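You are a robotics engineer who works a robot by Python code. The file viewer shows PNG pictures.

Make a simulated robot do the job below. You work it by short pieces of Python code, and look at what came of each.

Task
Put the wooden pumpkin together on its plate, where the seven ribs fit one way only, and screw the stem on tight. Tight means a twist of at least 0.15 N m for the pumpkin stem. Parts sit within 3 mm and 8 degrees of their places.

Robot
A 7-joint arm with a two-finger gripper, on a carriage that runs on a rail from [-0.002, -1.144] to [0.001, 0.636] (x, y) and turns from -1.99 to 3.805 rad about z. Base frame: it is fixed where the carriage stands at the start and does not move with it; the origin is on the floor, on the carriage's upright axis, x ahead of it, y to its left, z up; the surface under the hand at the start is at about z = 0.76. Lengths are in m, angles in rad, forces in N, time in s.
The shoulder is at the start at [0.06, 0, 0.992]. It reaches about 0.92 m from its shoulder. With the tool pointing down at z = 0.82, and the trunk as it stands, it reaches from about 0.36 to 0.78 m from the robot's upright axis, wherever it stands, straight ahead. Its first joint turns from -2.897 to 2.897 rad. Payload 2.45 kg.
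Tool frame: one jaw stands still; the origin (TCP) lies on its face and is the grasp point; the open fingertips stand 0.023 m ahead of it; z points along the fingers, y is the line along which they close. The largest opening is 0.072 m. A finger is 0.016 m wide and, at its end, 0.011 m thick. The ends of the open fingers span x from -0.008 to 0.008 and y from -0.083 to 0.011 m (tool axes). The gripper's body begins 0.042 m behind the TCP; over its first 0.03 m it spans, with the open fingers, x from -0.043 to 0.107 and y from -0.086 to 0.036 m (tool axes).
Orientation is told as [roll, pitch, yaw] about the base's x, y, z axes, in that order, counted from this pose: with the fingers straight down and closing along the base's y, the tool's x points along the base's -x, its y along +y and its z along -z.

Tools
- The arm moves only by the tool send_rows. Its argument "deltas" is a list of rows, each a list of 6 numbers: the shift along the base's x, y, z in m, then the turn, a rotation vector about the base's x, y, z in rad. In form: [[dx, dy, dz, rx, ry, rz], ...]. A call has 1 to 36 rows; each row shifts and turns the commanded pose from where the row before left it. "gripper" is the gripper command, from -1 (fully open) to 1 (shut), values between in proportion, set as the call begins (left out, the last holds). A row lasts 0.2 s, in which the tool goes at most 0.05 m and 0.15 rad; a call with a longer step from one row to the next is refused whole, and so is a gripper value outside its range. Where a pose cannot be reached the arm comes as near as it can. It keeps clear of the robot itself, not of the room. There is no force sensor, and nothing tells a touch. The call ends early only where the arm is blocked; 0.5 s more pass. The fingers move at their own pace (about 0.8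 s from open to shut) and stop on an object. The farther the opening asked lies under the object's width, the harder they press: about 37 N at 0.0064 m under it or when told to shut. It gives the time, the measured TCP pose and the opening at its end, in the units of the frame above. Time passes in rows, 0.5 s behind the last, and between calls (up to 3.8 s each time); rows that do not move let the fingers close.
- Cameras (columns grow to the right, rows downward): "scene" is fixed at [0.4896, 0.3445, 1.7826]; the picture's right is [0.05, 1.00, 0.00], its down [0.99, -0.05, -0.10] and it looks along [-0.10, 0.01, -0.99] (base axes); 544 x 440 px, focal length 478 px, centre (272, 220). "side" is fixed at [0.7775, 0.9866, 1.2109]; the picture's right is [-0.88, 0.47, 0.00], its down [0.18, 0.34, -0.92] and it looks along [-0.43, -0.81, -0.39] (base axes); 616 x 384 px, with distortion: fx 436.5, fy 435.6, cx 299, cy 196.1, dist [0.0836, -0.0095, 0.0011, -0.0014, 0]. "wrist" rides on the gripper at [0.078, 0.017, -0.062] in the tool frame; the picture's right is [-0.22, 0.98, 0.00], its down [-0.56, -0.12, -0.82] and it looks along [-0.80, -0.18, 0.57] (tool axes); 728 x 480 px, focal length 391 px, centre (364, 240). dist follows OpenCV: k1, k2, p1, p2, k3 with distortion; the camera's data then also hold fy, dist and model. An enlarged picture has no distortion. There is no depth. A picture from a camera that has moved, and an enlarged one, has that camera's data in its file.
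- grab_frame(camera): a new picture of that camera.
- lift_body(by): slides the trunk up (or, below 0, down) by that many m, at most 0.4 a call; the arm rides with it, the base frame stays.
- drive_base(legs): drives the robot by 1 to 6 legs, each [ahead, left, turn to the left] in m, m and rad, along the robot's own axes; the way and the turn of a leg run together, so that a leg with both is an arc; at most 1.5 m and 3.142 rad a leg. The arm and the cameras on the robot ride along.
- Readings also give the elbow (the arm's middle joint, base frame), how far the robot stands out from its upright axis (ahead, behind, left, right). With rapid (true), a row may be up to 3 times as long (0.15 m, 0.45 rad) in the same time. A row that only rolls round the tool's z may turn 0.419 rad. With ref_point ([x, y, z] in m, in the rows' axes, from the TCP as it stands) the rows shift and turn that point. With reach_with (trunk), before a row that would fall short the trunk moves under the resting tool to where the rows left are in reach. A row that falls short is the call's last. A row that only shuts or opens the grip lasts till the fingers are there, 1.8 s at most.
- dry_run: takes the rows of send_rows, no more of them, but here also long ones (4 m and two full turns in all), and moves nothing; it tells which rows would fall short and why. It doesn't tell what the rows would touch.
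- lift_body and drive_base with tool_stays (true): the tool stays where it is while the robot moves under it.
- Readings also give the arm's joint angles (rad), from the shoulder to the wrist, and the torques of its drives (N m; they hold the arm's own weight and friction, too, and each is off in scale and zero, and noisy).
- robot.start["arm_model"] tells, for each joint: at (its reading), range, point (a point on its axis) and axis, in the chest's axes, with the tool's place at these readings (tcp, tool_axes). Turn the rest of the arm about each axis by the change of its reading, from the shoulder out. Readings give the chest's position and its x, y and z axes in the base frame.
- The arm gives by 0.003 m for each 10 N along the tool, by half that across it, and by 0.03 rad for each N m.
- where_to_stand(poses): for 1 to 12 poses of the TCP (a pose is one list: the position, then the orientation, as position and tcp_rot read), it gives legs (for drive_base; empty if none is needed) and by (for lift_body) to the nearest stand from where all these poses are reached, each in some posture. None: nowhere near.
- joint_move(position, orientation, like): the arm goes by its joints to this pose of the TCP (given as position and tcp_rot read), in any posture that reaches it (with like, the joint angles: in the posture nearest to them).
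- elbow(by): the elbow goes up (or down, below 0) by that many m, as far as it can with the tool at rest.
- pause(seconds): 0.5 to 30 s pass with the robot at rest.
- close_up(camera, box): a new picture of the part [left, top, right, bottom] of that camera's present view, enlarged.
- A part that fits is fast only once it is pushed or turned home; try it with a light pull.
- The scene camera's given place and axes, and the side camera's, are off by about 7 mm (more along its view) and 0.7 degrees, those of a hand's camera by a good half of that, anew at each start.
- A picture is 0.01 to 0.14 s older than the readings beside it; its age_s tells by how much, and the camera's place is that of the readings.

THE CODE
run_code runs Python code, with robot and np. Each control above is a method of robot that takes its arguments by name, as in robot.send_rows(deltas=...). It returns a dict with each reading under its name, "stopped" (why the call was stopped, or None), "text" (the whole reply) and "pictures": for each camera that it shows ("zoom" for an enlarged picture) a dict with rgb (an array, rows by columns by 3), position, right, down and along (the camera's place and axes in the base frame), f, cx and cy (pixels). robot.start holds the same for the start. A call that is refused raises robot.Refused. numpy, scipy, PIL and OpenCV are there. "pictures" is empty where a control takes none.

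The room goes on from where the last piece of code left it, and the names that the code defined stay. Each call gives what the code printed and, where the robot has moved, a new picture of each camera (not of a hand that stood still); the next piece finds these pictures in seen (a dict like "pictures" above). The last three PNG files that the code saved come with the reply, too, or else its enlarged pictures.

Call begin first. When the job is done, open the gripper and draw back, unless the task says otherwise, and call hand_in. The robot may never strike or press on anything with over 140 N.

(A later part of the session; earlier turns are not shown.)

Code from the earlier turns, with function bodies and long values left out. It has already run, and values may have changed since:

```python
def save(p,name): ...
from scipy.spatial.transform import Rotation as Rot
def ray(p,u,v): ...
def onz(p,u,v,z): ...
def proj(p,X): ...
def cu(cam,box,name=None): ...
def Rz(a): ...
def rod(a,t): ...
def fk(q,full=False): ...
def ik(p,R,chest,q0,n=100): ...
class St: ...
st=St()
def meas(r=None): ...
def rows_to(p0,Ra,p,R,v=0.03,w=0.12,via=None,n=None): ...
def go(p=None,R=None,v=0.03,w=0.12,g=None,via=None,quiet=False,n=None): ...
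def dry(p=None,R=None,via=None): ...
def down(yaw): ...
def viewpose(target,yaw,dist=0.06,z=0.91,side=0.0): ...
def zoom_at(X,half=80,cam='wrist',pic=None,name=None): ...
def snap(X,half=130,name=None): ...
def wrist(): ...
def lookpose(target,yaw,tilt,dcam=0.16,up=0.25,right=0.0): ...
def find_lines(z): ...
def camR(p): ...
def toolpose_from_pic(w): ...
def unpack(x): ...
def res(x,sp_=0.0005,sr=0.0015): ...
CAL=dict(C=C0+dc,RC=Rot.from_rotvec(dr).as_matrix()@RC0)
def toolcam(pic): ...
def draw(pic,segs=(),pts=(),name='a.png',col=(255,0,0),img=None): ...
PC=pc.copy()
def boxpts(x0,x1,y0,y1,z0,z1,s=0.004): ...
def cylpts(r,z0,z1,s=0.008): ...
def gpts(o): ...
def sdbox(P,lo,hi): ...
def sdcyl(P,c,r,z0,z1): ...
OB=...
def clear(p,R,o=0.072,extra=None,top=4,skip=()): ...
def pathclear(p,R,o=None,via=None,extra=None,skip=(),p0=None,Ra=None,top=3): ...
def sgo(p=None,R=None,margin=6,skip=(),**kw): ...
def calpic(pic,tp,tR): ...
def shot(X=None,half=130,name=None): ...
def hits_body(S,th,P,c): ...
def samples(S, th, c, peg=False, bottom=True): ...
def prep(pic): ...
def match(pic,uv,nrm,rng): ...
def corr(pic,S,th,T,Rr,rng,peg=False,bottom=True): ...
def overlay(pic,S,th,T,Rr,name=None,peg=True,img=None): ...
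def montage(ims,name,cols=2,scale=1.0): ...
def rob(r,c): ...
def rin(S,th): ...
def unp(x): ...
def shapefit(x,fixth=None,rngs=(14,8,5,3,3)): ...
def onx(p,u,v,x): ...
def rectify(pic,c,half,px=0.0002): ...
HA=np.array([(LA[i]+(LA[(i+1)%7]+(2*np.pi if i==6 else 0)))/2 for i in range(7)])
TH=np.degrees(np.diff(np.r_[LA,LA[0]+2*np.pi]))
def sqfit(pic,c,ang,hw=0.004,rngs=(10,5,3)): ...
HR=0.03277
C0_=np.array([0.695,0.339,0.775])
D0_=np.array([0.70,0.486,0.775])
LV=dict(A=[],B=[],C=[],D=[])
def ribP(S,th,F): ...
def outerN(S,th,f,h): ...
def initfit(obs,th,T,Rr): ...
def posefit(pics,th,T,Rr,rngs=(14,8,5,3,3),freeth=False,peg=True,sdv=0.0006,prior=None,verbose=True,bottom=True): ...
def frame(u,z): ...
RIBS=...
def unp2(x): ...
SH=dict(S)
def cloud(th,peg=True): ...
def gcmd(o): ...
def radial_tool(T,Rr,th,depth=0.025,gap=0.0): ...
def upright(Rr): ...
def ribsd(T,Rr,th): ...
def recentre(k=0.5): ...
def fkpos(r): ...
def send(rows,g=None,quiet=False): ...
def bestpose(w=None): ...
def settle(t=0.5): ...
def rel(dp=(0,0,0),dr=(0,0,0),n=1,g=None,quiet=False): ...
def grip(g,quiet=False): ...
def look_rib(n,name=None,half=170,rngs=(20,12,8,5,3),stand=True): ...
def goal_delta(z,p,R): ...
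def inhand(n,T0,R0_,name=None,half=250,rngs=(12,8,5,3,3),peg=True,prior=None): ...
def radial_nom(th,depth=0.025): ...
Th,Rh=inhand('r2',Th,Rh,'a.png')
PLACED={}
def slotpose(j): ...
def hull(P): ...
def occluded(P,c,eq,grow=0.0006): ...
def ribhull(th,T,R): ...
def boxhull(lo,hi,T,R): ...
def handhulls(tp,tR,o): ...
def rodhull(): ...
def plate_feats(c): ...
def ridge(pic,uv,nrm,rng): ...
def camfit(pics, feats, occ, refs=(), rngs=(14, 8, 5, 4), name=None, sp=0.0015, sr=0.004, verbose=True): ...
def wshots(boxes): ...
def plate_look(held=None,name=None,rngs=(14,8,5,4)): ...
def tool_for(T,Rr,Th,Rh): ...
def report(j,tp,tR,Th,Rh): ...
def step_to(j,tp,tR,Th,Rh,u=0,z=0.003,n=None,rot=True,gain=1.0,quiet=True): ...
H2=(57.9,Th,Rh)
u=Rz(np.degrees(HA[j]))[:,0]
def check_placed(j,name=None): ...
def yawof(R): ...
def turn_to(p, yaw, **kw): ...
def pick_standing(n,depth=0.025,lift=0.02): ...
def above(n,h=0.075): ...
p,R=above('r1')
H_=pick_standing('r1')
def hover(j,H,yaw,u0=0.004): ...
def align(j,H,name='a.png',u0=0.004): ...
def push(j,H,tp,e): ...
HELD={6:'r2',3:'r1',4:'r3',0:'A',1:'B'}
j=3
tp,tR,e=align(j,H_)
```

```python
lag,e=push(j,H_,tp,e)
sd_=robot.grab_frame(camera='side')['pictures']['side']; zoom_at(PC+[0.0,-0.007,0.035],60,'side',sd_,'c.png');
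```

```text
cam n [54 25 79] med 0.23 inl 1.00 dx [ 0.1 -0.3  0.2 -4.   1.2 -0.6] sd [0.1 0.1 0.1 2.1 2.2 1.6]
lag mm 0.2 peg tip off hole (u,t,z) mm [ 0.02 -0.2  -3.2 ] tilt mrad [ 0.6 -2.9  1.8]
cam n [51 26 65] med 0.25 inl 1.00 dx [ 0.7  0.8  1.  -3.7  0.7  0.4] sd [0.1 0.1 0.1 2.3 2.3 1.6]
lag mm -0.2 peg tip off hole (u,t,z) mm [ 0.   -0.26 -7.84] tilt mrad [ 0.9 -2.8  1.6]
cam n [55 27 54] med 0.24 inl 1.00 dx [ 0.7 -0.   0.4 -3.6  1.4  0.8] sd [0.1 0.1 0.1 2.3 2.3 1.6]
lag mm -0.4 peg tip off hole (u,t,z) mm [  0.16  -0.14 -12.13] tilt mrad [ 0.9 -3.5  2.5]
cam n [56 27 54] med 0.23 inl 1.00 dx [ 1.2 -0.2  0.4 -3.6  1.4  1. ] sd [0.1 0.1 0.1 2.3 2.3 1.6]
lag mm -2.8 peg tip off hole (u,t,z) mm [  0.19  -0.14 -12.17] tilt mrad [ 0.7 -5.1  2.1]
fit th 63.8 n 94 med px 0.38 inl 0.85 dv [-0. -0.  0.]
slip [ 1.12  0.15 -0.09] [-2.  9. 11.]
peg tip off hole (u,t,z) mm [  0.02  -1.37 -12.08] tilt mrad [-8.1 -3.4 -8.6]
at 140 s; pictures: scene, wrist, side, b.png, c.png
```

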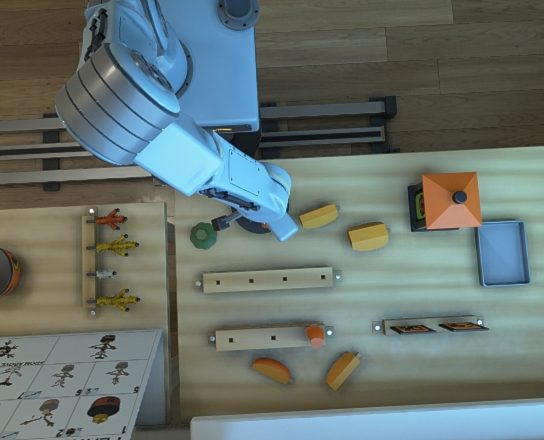

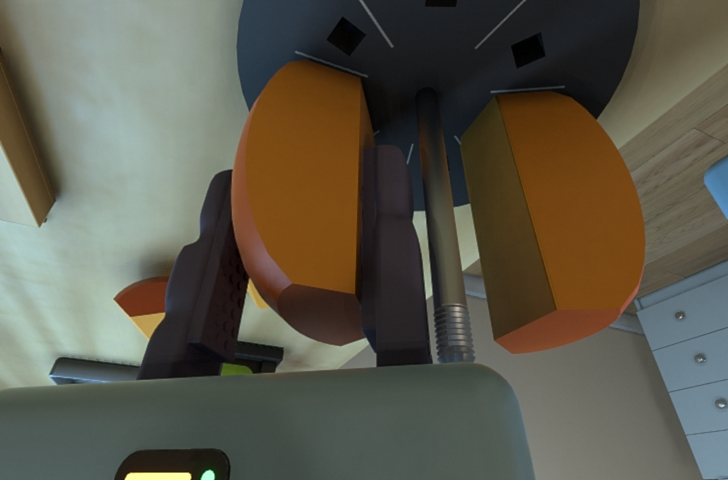

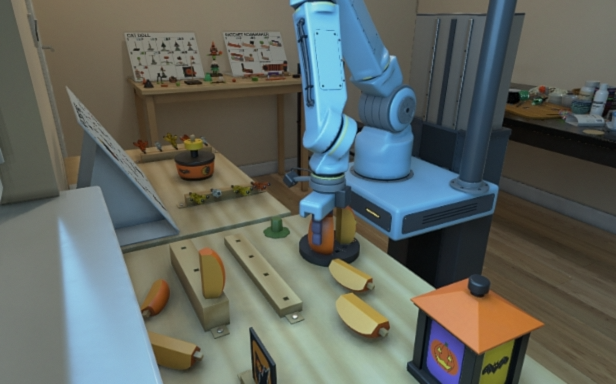

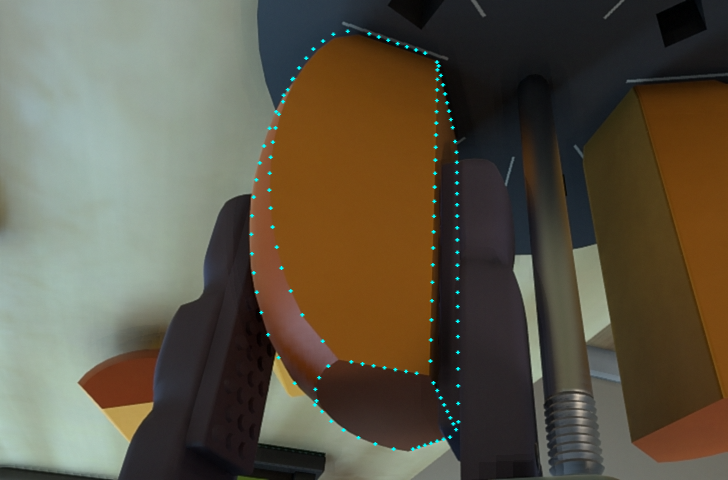

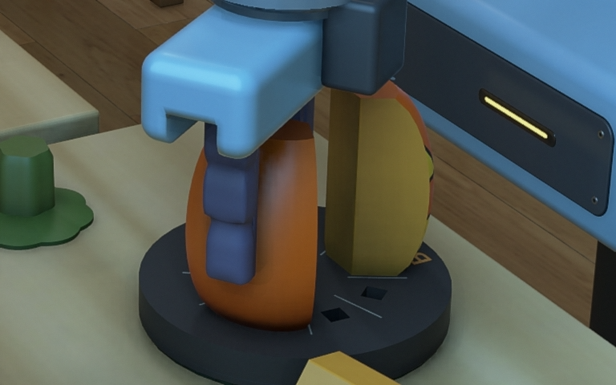

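```python
def corr(pic,S,th,T,Rr,rng,peg=False,bottom=True):
    F,D=samples(S,th,Rr.T@(pic['position']-T),peg,bottom)
    P=ribP(S,th,F)@Rr.T+T; v=np.ones(len(P),bool)
    for e in pic.get('occ',[]): v&=~occluded(P,np.array(pic['position']),e,0.0007)
    F,D,P=F[v],D[v],P[v]
    uv=proj(pic,P); t=proj(pic,ribP(S,th,F+1e-3*D)@Rr.T+T)-uv; t/=np.linalg.norm(t,axis=1)[:,None]+1e-12
    n=np.c_[-t[:,1],t[:,0]]; m,ok=match(pic,uv,n,rng); return F[ok],m[ok],n[ok]
def toolcam(pic):
    d=dict(pic); d['position']=CAL['C']; d['right'],d['down'],d['along']=CAL['RC'].T; d['occ']=handhulls(np.zeros(3),np.eye(3),st.last['opening']); return d
def calpic(pic,tp,tR):
    d=dict(pic); d['position']=tp+tR@CAL['C']; d['right'],d['down'],d['along']=(tR@CAL['RC']).T; return d
_shot=shot
def shot(X=None,half=130,name=None):
    z=_shot(X,half,name); z['occ']=handhulls(z['tp'],z['tR'],z['o']); return z
def release(j,lag,back=0.0012):
    rel([0,0,-lag],n=1,quiet=True); grip(gcmd(0.05),quiet=True); u=Rz(np.degrees(HA[j]))[:,0]
    rel(-u*back,quiet=True); Rs=Rz(np.degrees(HA[j])); PLACED[j]=(PC+Rs@[-0.0002,0,0],Rs)
    tp,tR=plate_look(None); print('tool in slot frame',(Rs.T@(tp-PC))*1e3, 'rin',rin(SH,TH[j])*1e3)
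    rel([0,0,0.07],n=7); st.K=0.4; st.held=None; OB['p%d'%j]=ribsd(*PLACED[j],TH[j])
def check_placed(j,name=None):
    keep=PLACED[j]; tp,tR=plate_look(None)
    z=calpic(cu('wrist',[110,0,610,330]),tp,tR); z['occ']=handhulls(tp,tR,st.last['opening'])+[ribhull(TH[k],*PLACED[k]) for k in PLACED if k!=j]
    T_,R_,_,_=posefit([z],TH[j],*keep,peg=False,sdv=1e-5,rngs=(8,5,3,3),bottom=False)
    if name: overlay(z,SH,TH[j],T_,R_,name,peg=False)
    Rs=keep[1]; print('top off',(Rs.T@(T_+R_@[HR,0,SH['H']]-PC-Rs@[HR,0,SH['H']])*1e3).round(2),'tilt deg',np.degrees(Rot.from_matrix(Rs.T@R_).as_rotvec()).round(2))
release(j,lag); sgo(st.p+st.R[:,0]*0.03-st.R[:,1]*-0.015); check_placed(3,'b.png')
turn_to([0.45,0.35,0.95],20,quiet=True); p,R=above('r3'); turn_to(p,yawof(R))
H_=pick_standing('r3')
```

```text
cam n [ 57  28 129] med 0.30 inl 1.00 dx [ 0.5  0.4 -0.1 -6.  -2.4 -1.1] sd [0.1 0.1 0.1 2.1 1.4 1.4]
tool in slot frame [18.5475 -0.1594 52.1773] rin 19.778187850438393
at [0.365  0.3417 0.9006] [ -0.5  -0.1 124.7] err mm [-0.7 -0.1  0.9] mrad [ 2. -1.  4.] open 0.0502 q [-0.05  0.48  0.71  2.27 -0.77  0.65 -1.12]
clear [(8.6, 'fix', 'rod'), (20.6, 'fix', 'p3')] at [0.3692 0.309  0.8995] [ -0.5  -0.2 124.7] err mm [-1.2  0.5 -0. ] mrad [3. 0. 4.] open 0.0502 q [ 0.04  0.46  0.71  2.32 -0.76  0.62 -1.19]
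cam n [ 90  25 197] med 0.16 inl 1.00 dx [ 0.2  0.5  0.2 -2.8 -2.1 -0.3] sd [0.2 0.3 0.2 2.  1.5 1.6]
fit th 63.7 n 93 med px 0.17 inl 0.98 dv [-0.  0. -0.]
top off [-0.43 -0.8   0.61] tilt deg [-0.58  0.07 -0.35]
clear [(25.0, 'fix', 'r3'), (25.1, 'mov', 'r3')] at [0.6393 0.4256 0.9339] [  0.1  -0.1 -90.4] err mm [-0.1 -0.1  0.4] mrad [-1. -2.  2.] open 0.0502 q [-0.57  0.91 -0.2   1.09 -0.22  1.36  1.57]
fit th 40.0 n 108 med px 0.12 inl 0.91 dv [0. 0. 0.]
[ -1.3775  -0.236  -16.6119] [ 0.2907  3.8689 -2.8783]
fit th 40.0 n 120 med px 0.17 inl 0.93 dv [-0. -0. -0.]
[  0.0356   0.0131 -58.2611] [-0.2215  4.1359  5.106 ]
fit th 40.0 n 105 med px 0.36 inl 0.85 dv [-0. -0. -0.]
[-2.0439 -0.3614 -0.2246] [-0.0448  3.1258 -8.8568]
at [0.6361 0.4252 0.8586] [  0.2   0.  -90.4] err mm [-0.5 -0.   0.4] mrad [-0. -4.  0.] open 0.0335 q [-0.57  0.99 -0.19  1.17 -0.13  1.17  1.62]
at [0.6357 0.4242 0.8961] [  0.2   0.1 -90.3] err mm [-0.9 -1.1 -0.1] mrad [ 1. -3.  1.] open 0.0335 q [-0.58  0.94 -0.2   1.15 -0.17  1.25  1.6 ]
fit th 40.0 n 81 med px 0.29 inl 0.90 dv [-0.  0. -0.]
in hand [0.3713 0.7528 0.1693] [-3.6622 -0.3675  2.2485]
at 160 s; pictures: scene, wrist, side, b.png, a.png
```

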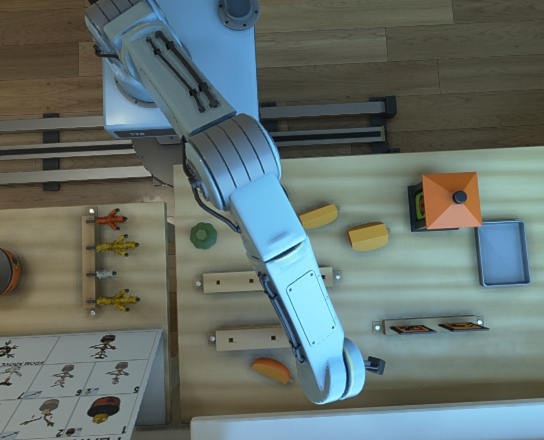

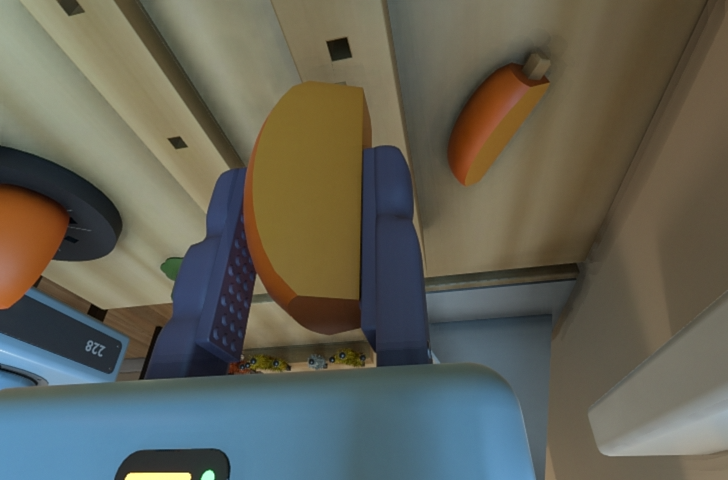

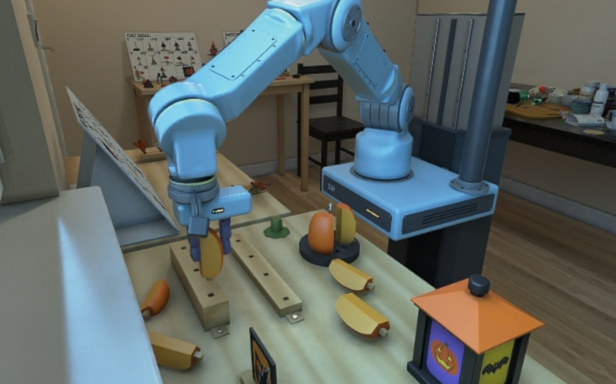

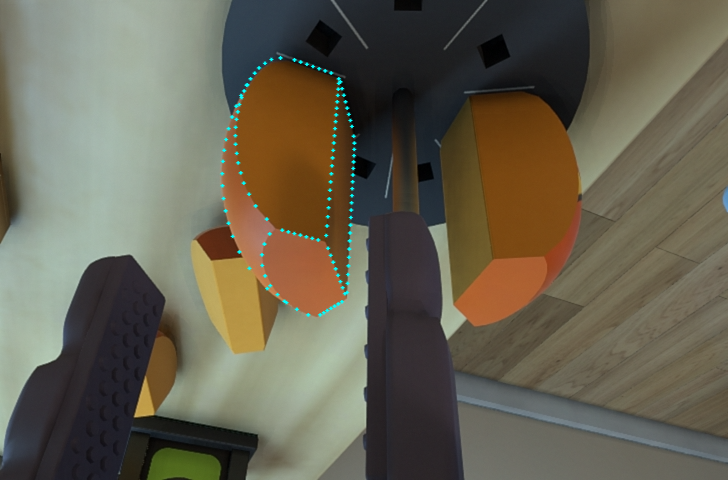

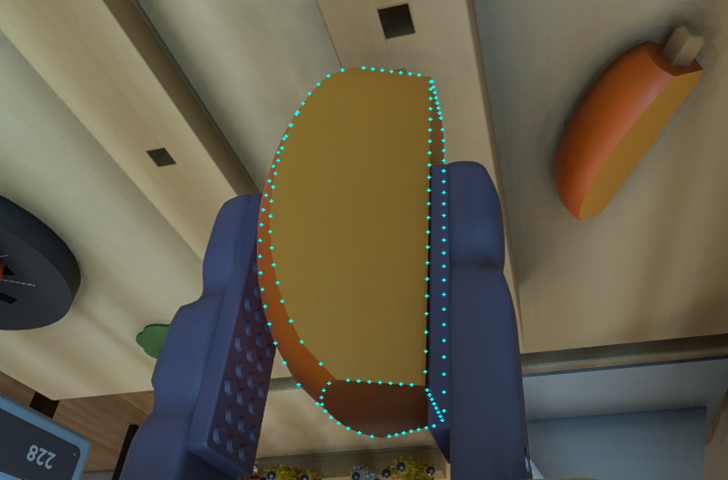

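```python
def align(j,H,name='a.png',u0=0.004):
    th,Th,Rh=H
    tp,tR=plate_look(H); report(j,tp,tR,Th,Rh)
    step_to(j,tp,tR,Th,Rh,u0,0.07); tp,tR=plate_look(H); e,a=report(j,tp,tR,Th,Rh)
    assert abs(e[1])<0.0015 and abs(e[0]-u0)<0.002
    step_to(j,tp,tR,Th,Rh,u0*0.7,0.02,rot=np.abs(a).max()>0.008); tp,tR=plate_look(H); e,a=report(j,tp,tR,Th,Rh)
    step_to(j,tp,tR,Th,Rh,0.0003,0.003,rot=np.abs(a).max()>0.008); tp,tR=plate_look(H,name); e,a=report(j,tp,tR,Th,Rh)
    for it in range(4):
        if np.abs(e[:2]).max()<0.00045: break
        step_to(j,tp,tR,Th,Rh,0.0,0.003,rot=False,gain=0.7); tp,tR=plate_look(H,name); e,a=report(j,tp,tR,Th,Rh)
    return tp,tR,e
j=4; hover(j,H_,np.degrees(HA[j])+90); tp,tR,e=align(j,H_)
```

```text
clear [(10.3, 'held', 'p3'), (22.3, 'held', 'p6')] at [0.3527 0.3589 0.9314] [ -0.3   0.1 176.4] err mm [0.4 0.9 0.1] mrad [ 1. -2.  2.] open 0.0335 q [ 0.07  0.48  0.93  2.24 -0.82  0.8  -1.99]
cam n [ 34   1 136] med 0.14 inl 1.00 dx [ 0.1  0.1 -0.4 -2.7  0.6 -1.8] sd [0.3 0.2 0.5 1.5 1.8 2.5]
peg tip off hole (u,t,z) mm [ 4.87 -0.84 88.05] tilt mrad [-1.7  1.1  0.4]
cam n [ 37   2 124] med 0.17 inl 1.00 dx [ 0.2 -0.2  0.1 -3.1 -0.4 -2.2] sd [0.3 0.2 0.4 1.5 1.7 2.4]
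peg tip off hole (u,t,z) mm [ 3.25  0.03 70.72] tilt mrad [-2.1  1.4  1. ]
cam n [ 45  16 109] med 0.20 inl 1.00 dx [ 0.9 -0.1 -0.4 -3.  -2.3  0.4] sd [0.2 0.1 0.2 1.3 1.4 2.1]
peg tip off hole (u,t,z) mm [ 2.88 -0.65 20.38] tilt mrad [-3.8  1.9  1.9]
cam n [ 53  16 128] med 0.24 inl 1.00 dx [ 0.4 -0.1 -0.  -3.1 -2.6 -1. ] sd [0.2 0.1 0.1 1.2 1.4 1.6]
peg tip off hole (u,t,z) mm [0.29 0.33 2.71] tilt mrad [-3.9  1.3  1.9]
at 176 s; pictures: scene, wrist, side, a.png
```

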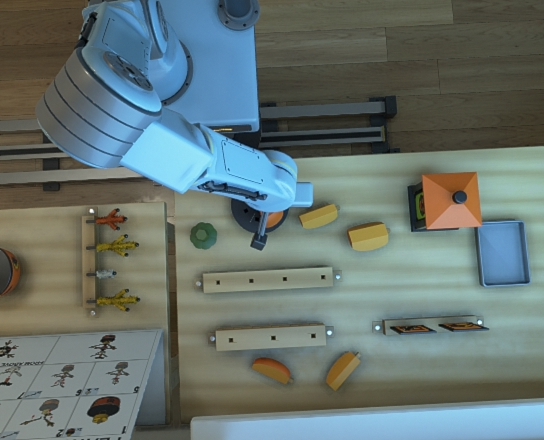

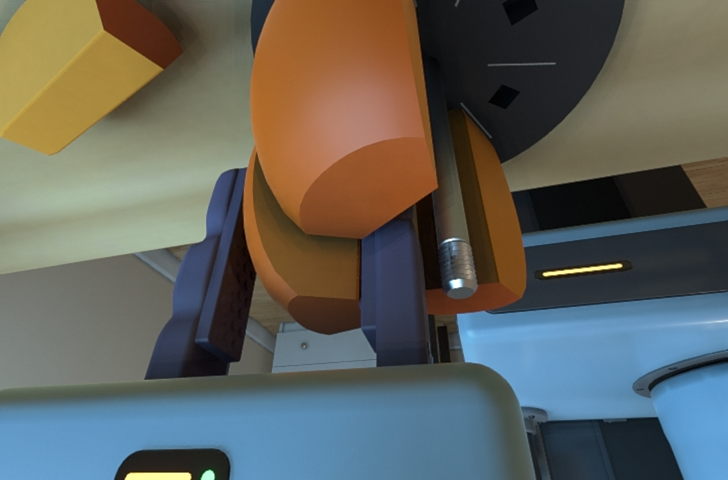

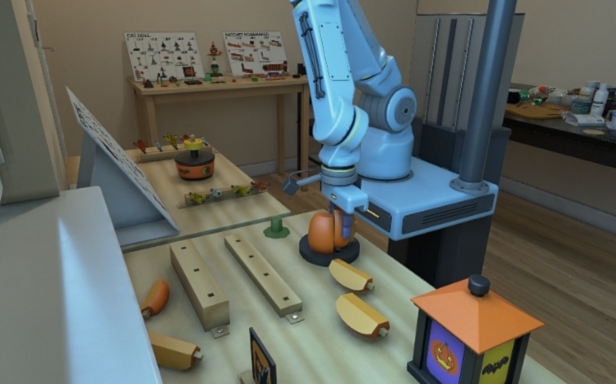

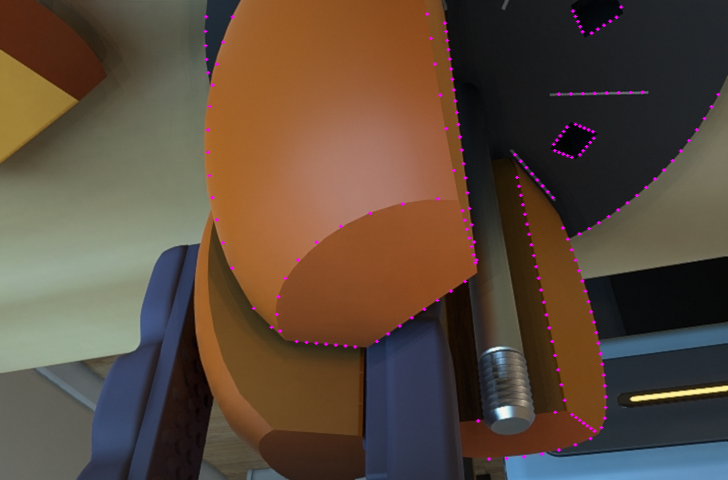

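```python
def push(j,H,tp,e):
    th,Th,Rh=H; st.K=0; off=st.p[2]-tp[2]; z0=e[2]
    for dz in(z0+0.003,0.005,0.0045,0.0025):
        rel([0,0,-dz],n=2,quiet=True); tp,tR=plate_look(H); lag=st.p[2]-tp[2]-off; print('lag mm %.1f'%(lag*1e3),end=' '); e,a=report(j,tp,tR,Th,Rh)
        if lag<-0.0025: break
    z=toolcam(cu('wrist',[110,50,610,380])); z['occ']=z['occ']+[ribhull(TH[k],tR.T@(PLACED[k][0]-tp),tR.T@PLACED[k][1]) for k in PLACED]
    pr=lambda T,R:np.r_[(T-Th)/0.002,Rot.from_matrix(R@Rh.T).as_rotvec()/0.02]
    T2,R2,_,_=posefit([z],th,Th,Rh,rngs=(10,6,4,3),peg=False,sdv=1e-5,prior=pr,bottom=False); overlay(z,SH,th,T2,R2,'b.png',peg=False)
    top=np.array([HR,0,SH['H']]); slip=T2+R2@top-Th-Rh@top; print('slip at top',(slip*1e3).round(2),(Rot.from_matrix(R2@Rh.T).as_rotvec()*1e3).round(0))
    return lag,e,slip
lag,e,slip=push(j,H_,tp,e)
if e[2]<-0.0113 and np.abs(slip).max()<0.001:
    release(j,lag); sgo(st.p+st.R[:,0]*0.03+st.R[:,1]*0.015); check_placed(j,'c.png')
```

```text
cam n [ 56  17 127] med 0.27 inl 1.00 dx [ 0.2 -0.  -0.  -2.7 -3.2 -1.5] sd [0.1 0.1 0.1 1.1 1.3 1.5]
lag mm -0.3 peg tip off hole (u,t,z) mm [ 0.26  0.06 -2.66] tilt mrad [-4.1  1.2  1.8]
cam n [ 59  18 122] med 0.29 inl 1.00 dx [ 0.3 -0.2 -0.1 -3.1 -3.4 -1. ] sd [0.1 0.1 0.1 1.1 1.4 1.4]
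lag mm -0.0 peg tip off hole (u,t,z) mm [ 0.22 -0.06 -7.98] tilt mrad [-3.9  1.   1.7]
cam n [ 58  19 115] med 0.29 inl 1.00 dx [ 0.3 -0.1  0.3 -2.3 -2.3 -0.6] sd [0.1 0.1 0.1 1.1 1.3 1.4]
lag mm -0.3 peg tip off hole (u,t,z) mm [  0.29   0.02 -12.18] tilt mrad [-4.   1.   1.8]
cam n [ 58  19 115] med 0.29 inl 1.00 dx [ 0.4 -0.3  0.2 -2.9 -2.4 -0.6] sd [0.1 0.1 0.1 1.1 1.4 1.4]
lag mm -2.7 peg tip off hole (u,t,z) mm [  0.34  -0.06 -12.29] tilt mrad [-4.3 -0.5  1.7]
fit th 40.0 n 31 med px 0.26 inl 0.94 dv [ 0. -0. -0.]
slip at top [ 1.96  0.9  -0.64] [17. -4.  3.]
at 181 s; pictures: scene, wrist, side, b.png
```

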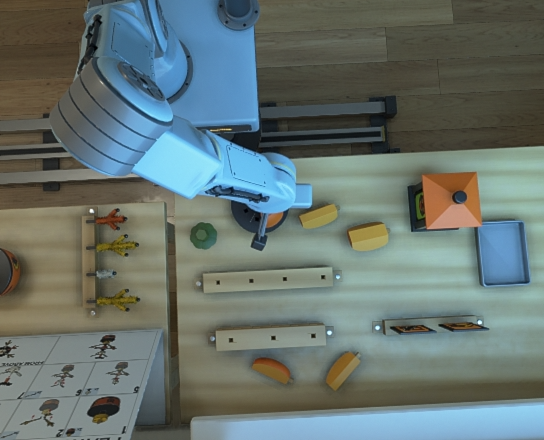

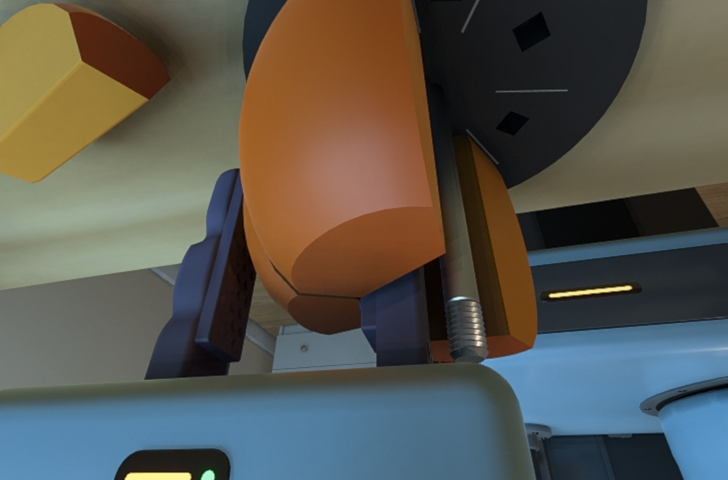

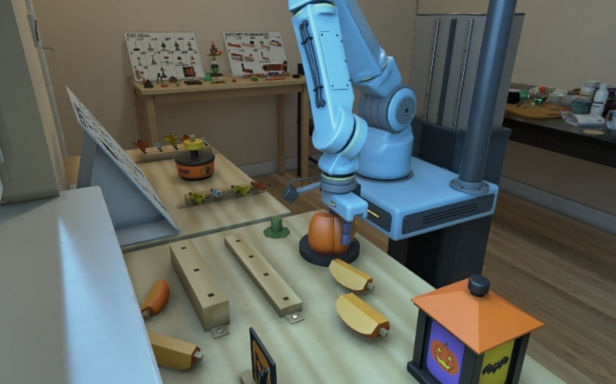

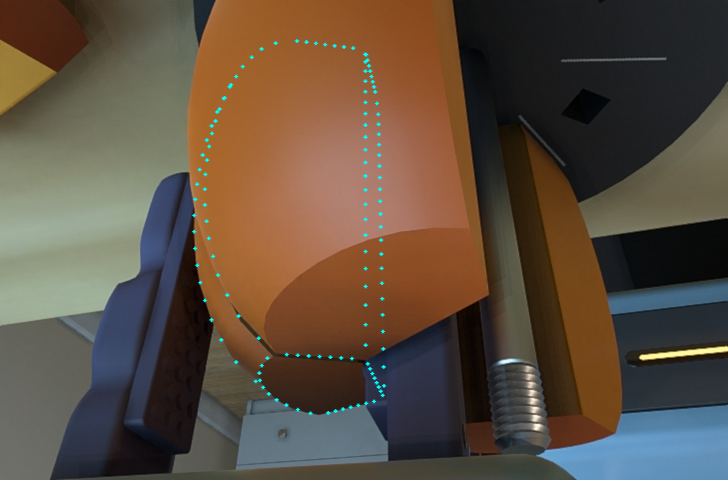

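```python
release(j,lag); sgo(st.p+st.R[:,0]*0.0+st.R[:,1]*0.025+[0,0,0.005]); check_placed(j,'c.png')
```

```text
cam n [ 59  19 122] med 0.29 inl 1.00 dx [ 0.3 -0.7 -0.3 -2.5 -2.4 -1.2] sd [0.1 0.  0.1 1.1 1.4 1.4]
tool in slot frame [21.1039  0.7783 52.6423] rin 21.754457094124408
at [0.3509 0.353  0.9014] [ -0.3   0.1 176.4] err mm [ 0.1 -0.4  0.2] mrad [ 2. -1.  3.] open 0.0504 q [ 0.01  0.52  0.85  2.28 -0.89  0.71 -1.88]
clear [(11.7, 'fix', 'rod'), (23.7, 'fix', 'p3')] at [0.3493 0.3292 0.9073] [ -0.4   0.1 176.4] err mm [0.2 0.8 1.2] mrad [ 3. -2.  3.] open 0.0504 q [ 0.09  0.49  0.87  2.33 -0.87  0.68 -1.94]
cam n [ 49   3 153] med 0.26 inl 1.00 dx [ 0.  -0.4 -0.4 -3.7 -0.4 -1. ] sd [0.2 0.2 0.3 1.7 1.7 2. ]
fit th 39.9 n 49 med px 0.17 inl 0.92 dv [-0. -0.  0.]
top off [ 0.3   0.   -0.24] tilt deg [-0.29 -0.4  -0.63]
at 186 s; pictures: scene, wrist, side, c.png
```

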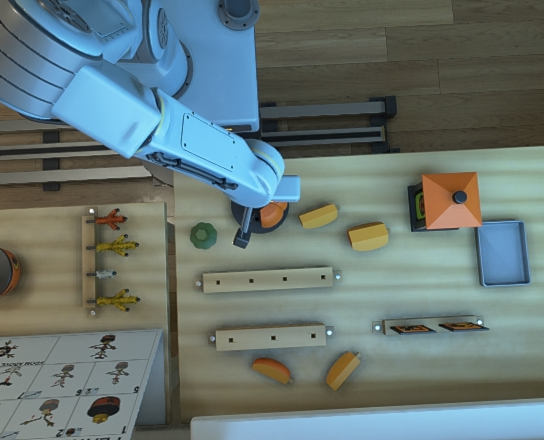

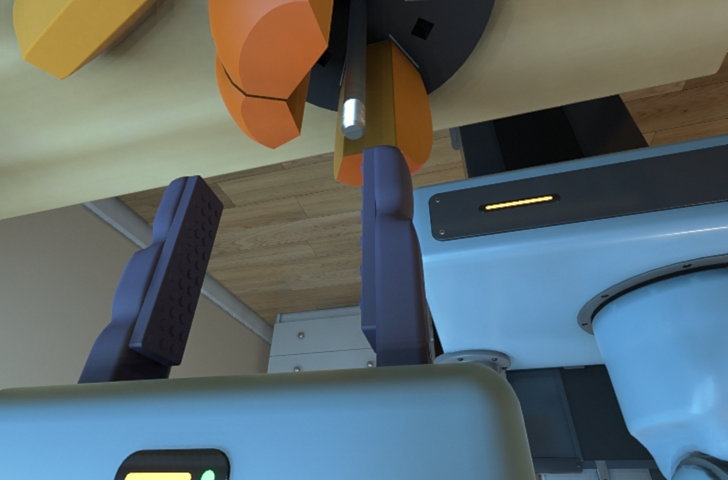

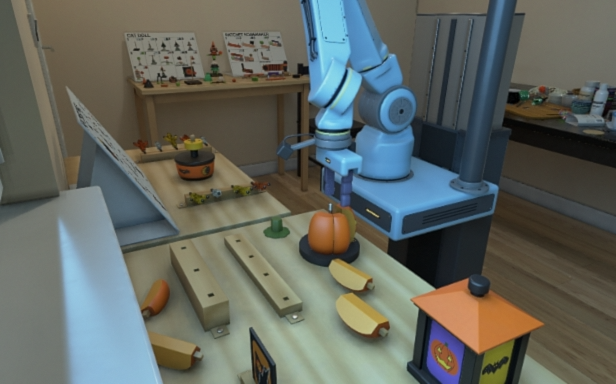

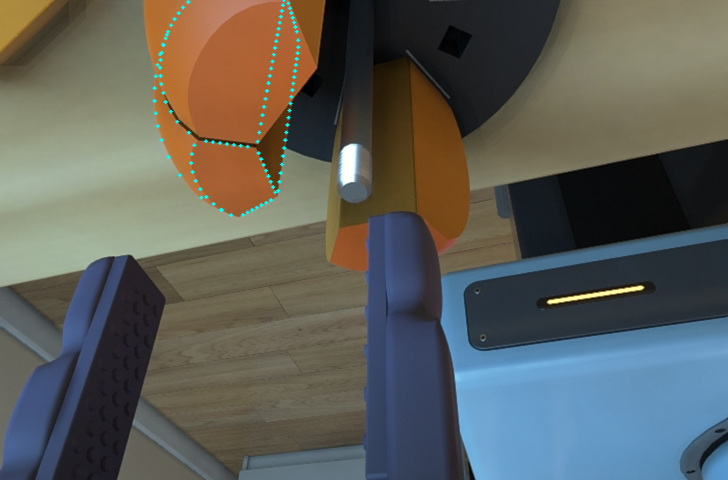

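```python
sgo(st.p+[0,0,0.04],quiet=True); turn_to([0.50,0.34,0.94],60,quiet=True)
KV=[]
def fshot():
    settle(); z=shot(); return z
turn_to([0.56,0.345,0.90],0); KV.append(fshot()); save(KV[-1],'a.png')
turn_to([0.655,0.35,0.87],0); LV['C'].append(shot(C0_,170,'b.png'))
turn_to([0.655,0.49,0.87],0); LV['D'].append(shot(D0_,170,'c.png'))
```

```text
clear [(77.4, 'fix', 'rack1'), (77.4, 'mov', 'rack1')] at [0.5595 0.3438 0.8992] [0.2 0.1 0.1] err mm [-0.5 -1.2 -0.8] mrad [3. 2. 1.] open 0.0504 q [-0.34  0.69  0.11  1.66 -0.34  0.93  0.24]
clear [(39.0, 'fix', 'rack1'), (39.0, 'mov', 'rack1')] at [0.6551 0.3506 0.8707] [0.2 0.2 0.1] err mm [0.1 0.6 0.7] mrad [3. 4. 2.] open 0.0504 q [-0.31  0.93  0.09  1.24 -0.39  1.14  0.11]
clear [(39.0, 'mov', 'rack1'), (39.1, 'fix', 'rack1')] at [0.6548 0.4905 0.869 ] [0.1 0.2 0.1] err mm [-0.2  0.5 -1. ] mrad [1. 4. 1.] open 0.0504 q [-0.53  1.13  0.06  0.82 -0.46  1.42  0.17]
at 197 s; pictures: scene, wrist, side, a.png, b.png, c.png
```

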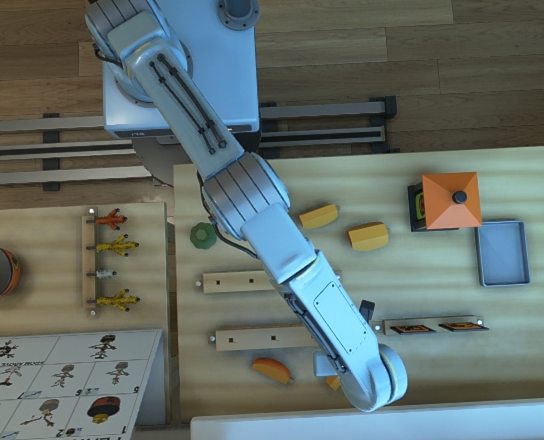

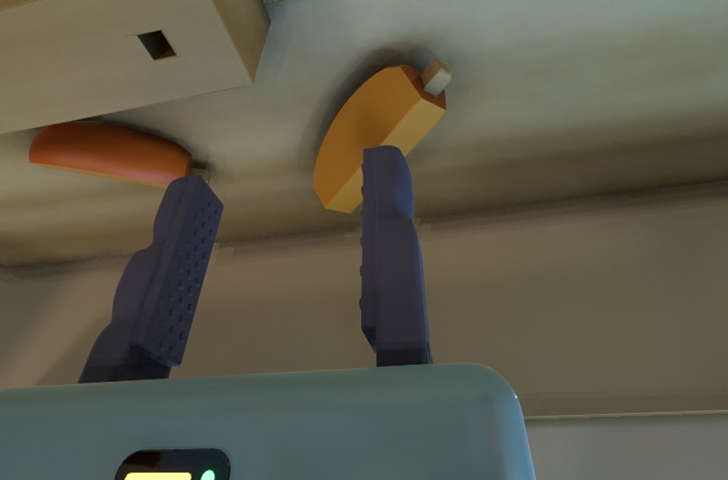

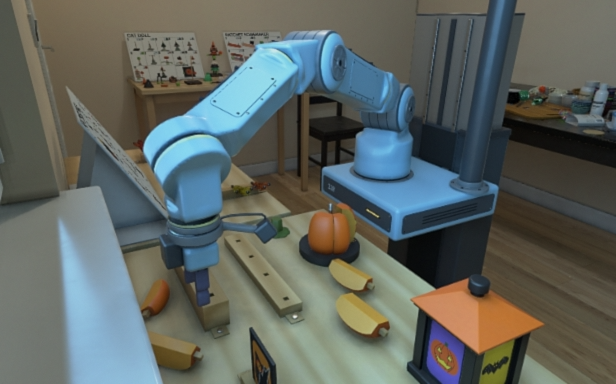

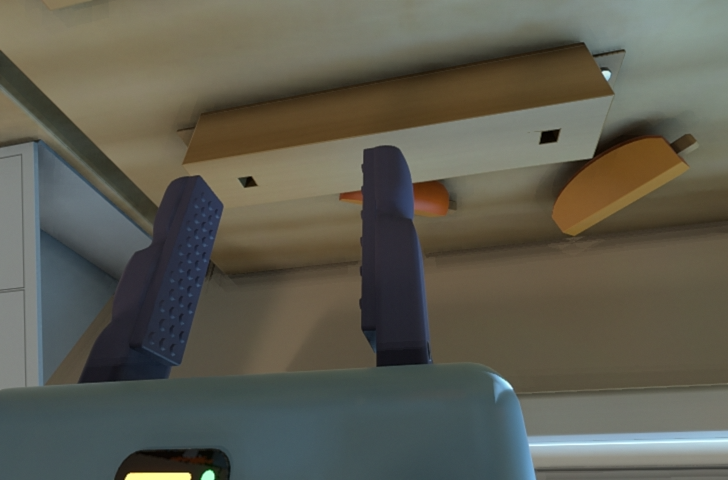

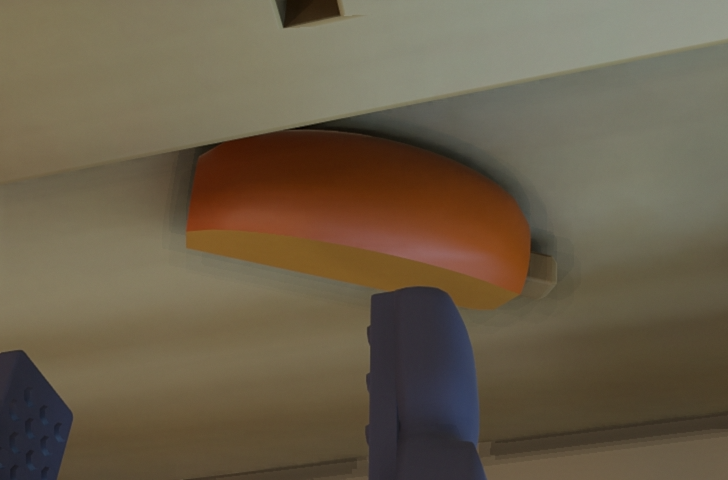

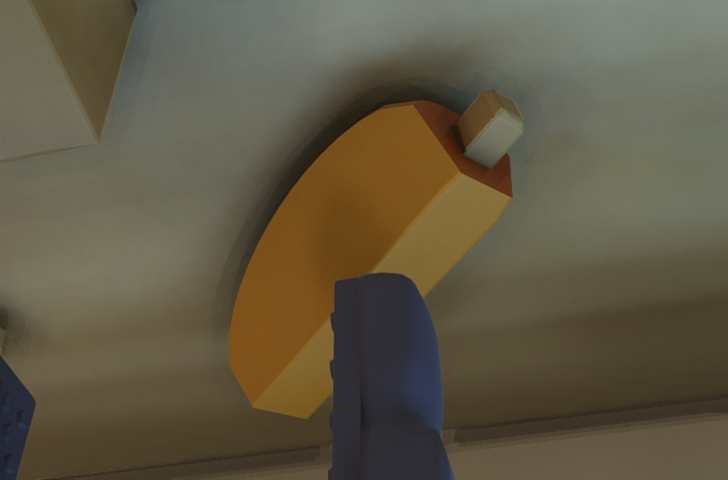

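```python
turn_to([0.67,0.52,0.88],-60); LV['D'].append(shot(D0_,170,'a.png'))
turn_to([0.675,0.40,0.875],-80); LV['C'].append(shot(C0_,170,'b.png')); k1=LV['C'][-1]['full']
turn_to([0.62,0.30,0.90],-75); KV.append(fshot()); k2=KV[-1]
montage([np.asarray(k1['rgb']).astype(np.uint8),np.asarray(k2['rgb']).astype(np.uint8)],'c.png',cols=1)
```

```text
clear [(23.7, 'side', 'sill'), (24.3, 'body', 'sill')] at [0.6695 0.5199 0.8813] [  0.1  -0.2 -59.9] err mm [-0.5 -0.1  1.3] mrad [-2. -2.  2.] open 0.0504 q [-0.61  1.3  -0.16  0.41 -0.38  1.74  1.05]
clear [(23.1, 'body', 'sill'), (25.3, 'side', 'sill')] at [0.6752 0.4013 0.8747] [  0.3   0.1 -80.2] err mm [ 0.2  1.3 -0.3] mrad [ 3. -5. -3.] open 0.0504 q [-0.48  1.03 -0.13  1.01 -0.23  1.3   1.39]
clear [(27.6, 'body', 'sill'), (35.1, 'side', 'sill')] at [0.6198 0.3    0.9004] [  0.1   0.  -75. ] err mm [-0.2 -0.   0.4] mrad [ 1. -2. -0.] open 0.0504 q [-0.37  0.78 -0.11  1.48 -0.18  1.04  1.26]
at 203 s; pictures: scene, wrist, side, a.png, b.png, c.png
```

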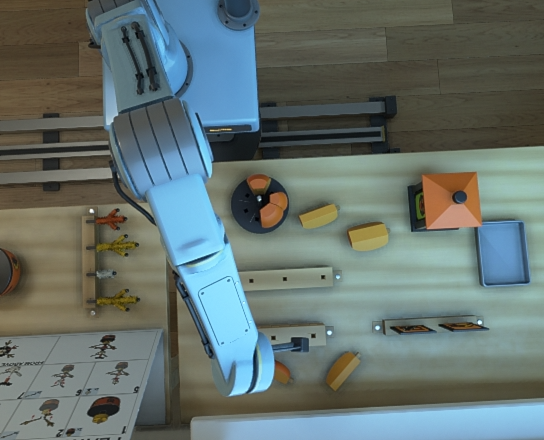

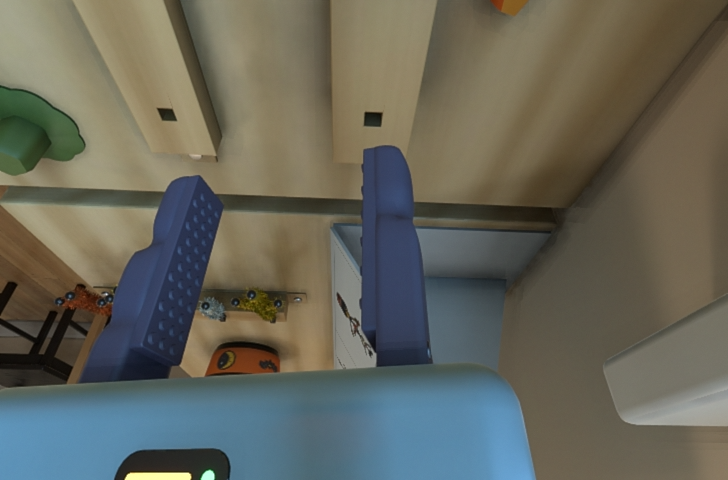

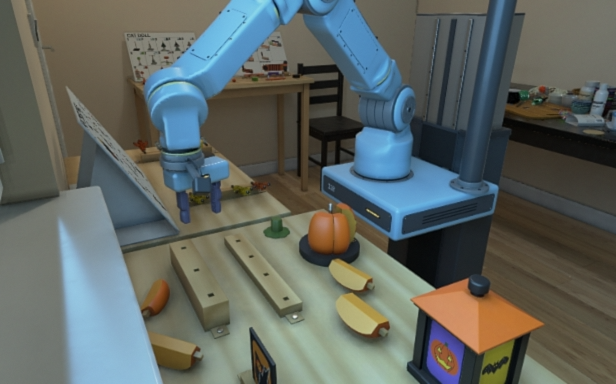

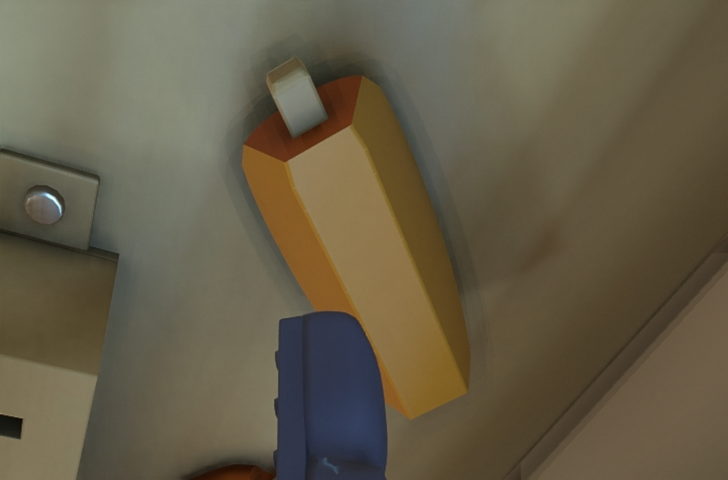

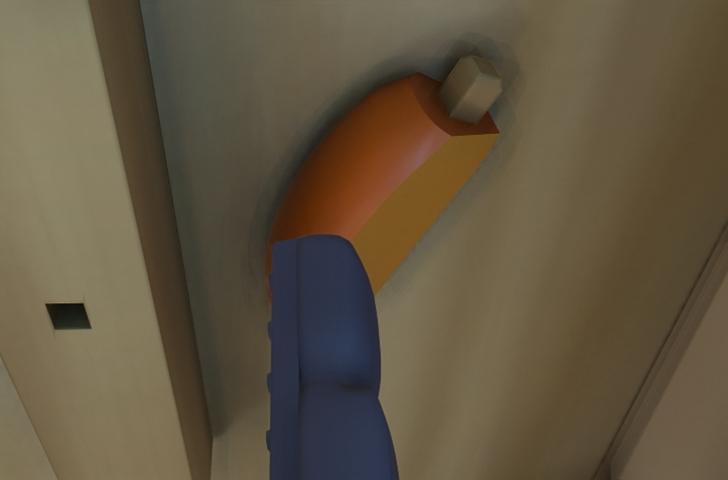

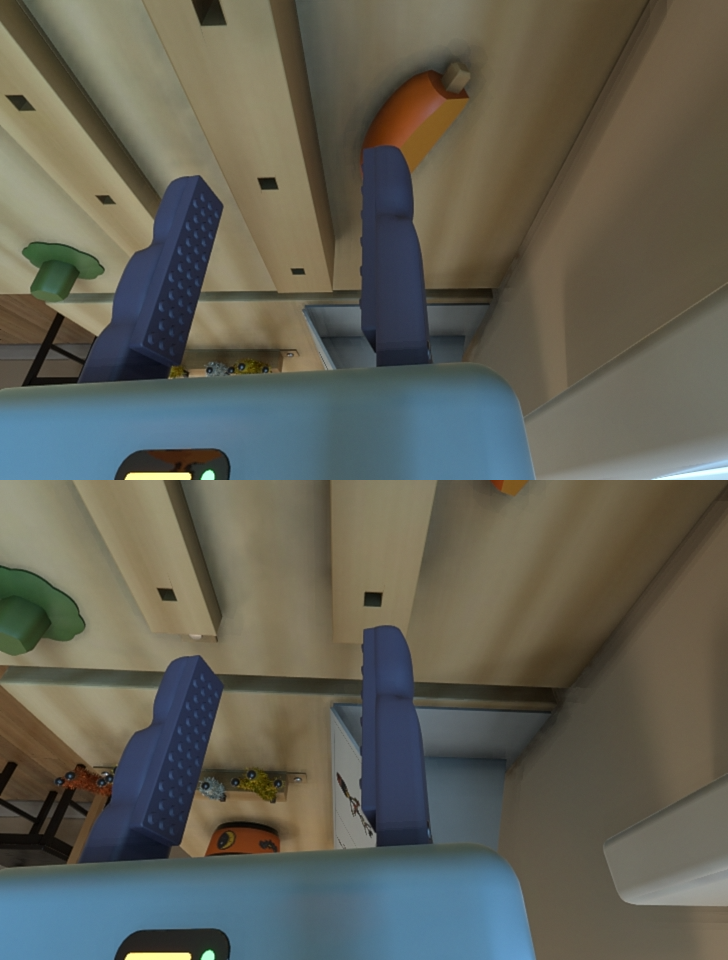

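```python
ZT=0.7597
def line_y(obs):
    # a line along y seen at pixels: solve x,z
    A=[];b=[]
    for p,u,v in obs:
        o,d=ray(p,u,v); n=np.array([d[2],-d[0]]);n/=np.linalg.norm(n); A.append(n);b.append(n@o[[0,2]])
    return np.linalg.lstsq(np.array(A),np.array(b),rcond=None)[0]
print('sill lower edge',line_y([(k1,720,286),(k1,530,415),(k2,720,296),(k2,606,363),(KV[0],700,386),(KV[0],530,397)]))
print('sill corner low',onx(k2,603,365,0.745),'top',onx(k2,625,424,0.745),'wall',onz(k2,565,207,ZT),onz(k1,640,0,ZT))
d0,d1,d2,d3=LV['D']; Rd=frame([0,0,-1],[0.7,-0.7,0]); print('t',Rd[:,1])
# +t points to +x,+y
TD,RD=initfit([(d2,(-1,0,0),(461,172)),(d2,(1,0,0),(512,196)),(d2,(-1,0,1),(413,103)),(d2,(-1,1,0),(253,406)),(d2,(1,1,0),(308,418)),(d2,(-1,1,1),(229,366)),(d3,(-1,0,0),(286,161)),(d3,(1,0,0),(352,124)),(d3,(-1,0,1),(244,144)),(d3,(1,0,1),(362,76)),(d3,(-1,1,0),(411,419)),(d3,(1,1,0),(466,393))],44,D0_-Rd@[0.037,0,0.038],Rd)
TD,RD,thD,dvD=posefit(LV['D'],42,TD,RD,freeth=True); print(TD,RD)
c0,c1,c2,c3=LV['C']; Rc=frame([-0.9,0.4,0.3],[-0.4,-0.9,0]); print('t',Rc[:,1]); up=1 if Rc[2,1]>0 else -1
TC,RC_=initfit([(c2,(up,1,1),(187,231)),(c2,(up,1,0),(187,246)),(c2,(up,0,1),(522,292)),(c2,(-up,1,1),(197,158)),(c3,(up,0,1),(451,136)),(c3,(up,0,0),(499,132)),(c3,(-up,0,1),(416,73)),(c1,(up,1,1),(318,325)),(c1,(up,1,0),(362,318))],34,C0_-Rc@[0.037,0,0.038],Rc)
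c0['occ']=[ribhull(57.9,RIBS['r2']['T'],RIBS['r2']['R'])]
TC,RC_,thC,dvC=posefit(LV['C'],36,TC,RC_,freeth=True); print(TC,RC_)
montage([overlay(LV['D'][i],SH,thD,TD+dvD[i],RD) for i in(2,3)]+[overlay(LV['C'][i],SH,thC,TC+dvC[i],RC_) for i in(2,3)],'a.png')
ZK=0.8059
print('rack corners',[onz(KV[0],u,v,ZK) for u,v in[(183,164),(614,95),(593,158)]],onz(k2,333,162,ZK))
for p_ in (KV[0],k1,k2,LV['C'][3],LV['D'][2]['full']):
    for y in(0.261,0.3457,0.4258):
        try: r_=sqfit(p_,np.array([0.6264,y,ZK]),0.0,0.0042,(6,4,3))
        except Exception as ex: r_=None
        if r_ and r_[1]<0.5: print(y,r_[0],round(r_[1],2))
```

```text
sill lower edge [0.7399 0.9035]
sill corner low [0.745  0.1933 0.9016] top [0.745  0.1947 0.929 ] wall [0.7891 0.1476 0.7597] [0.791  0.403  0.7597]
t [0.7071 0.7071 0.    ]
init rms 1.5
fit th 44.1 n 380 med px 0.33 inl 0.94 dv [ 0.   0.4  0.1  0.5  0.5 -0.1 -0.4 -0.3 -0.  -0.1 -0.6  0. ]
[0.6806 0.5188 0.8139] [[-0.1203  0.7144  0.6893]
 [-0.1901  0.6649 -0.7223]
 [-0.9744 -0.2179  0.0558]]
t [-0.2663  0.1183 -0.9566]
init rms 1.5
fit th 35.0 n 306 med px 0.19 inl 0.98 dv [ 0.1  0.5 -0.   0.2  0.1  0.1  0.2 -0.7  0.1 -0.5  0.  -0.1]
[0.7425 0.3576 0.7608] [[-0.8481 -0.2572 -0.4633]
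 [ 0.4443  0.1312 -0.8862]
 [ 0.2887 -0.9574  0.0029]]
rack corners [array([0.6049, 0.2322, 0.8059]), array([0.6066, 0.4492, 0.8059]), array([0.646 , 0.4499, 0.8059])] [0.6055 0.2319 0.8059]
0.261 [ 0.6254  0.2607 -0.0007  0.0041] 0.15
0.4258 [ 0.6261  0.4248 -0.0201  0.0042] 0.13
0.261 [0.6255 0.2619 0.0538 0.0042] 0.2
0.3457 [ 0.6259  0.3464 -0.01    0.0042] 0.19
0.4258 [ 0.6264  0.4261 -0.0011  0.0043] 0.04
0.261 [ 0.6254  0.2613 -0.0037  0.0042] 0.08
0.3457 [ 0.6259  0.3464 -0.0008  0.0043] 0.15
0.4258 [ 0.6258  0.4258 -0.0058  0.0043] 0.08
at 203 s; pictures: a.png
```

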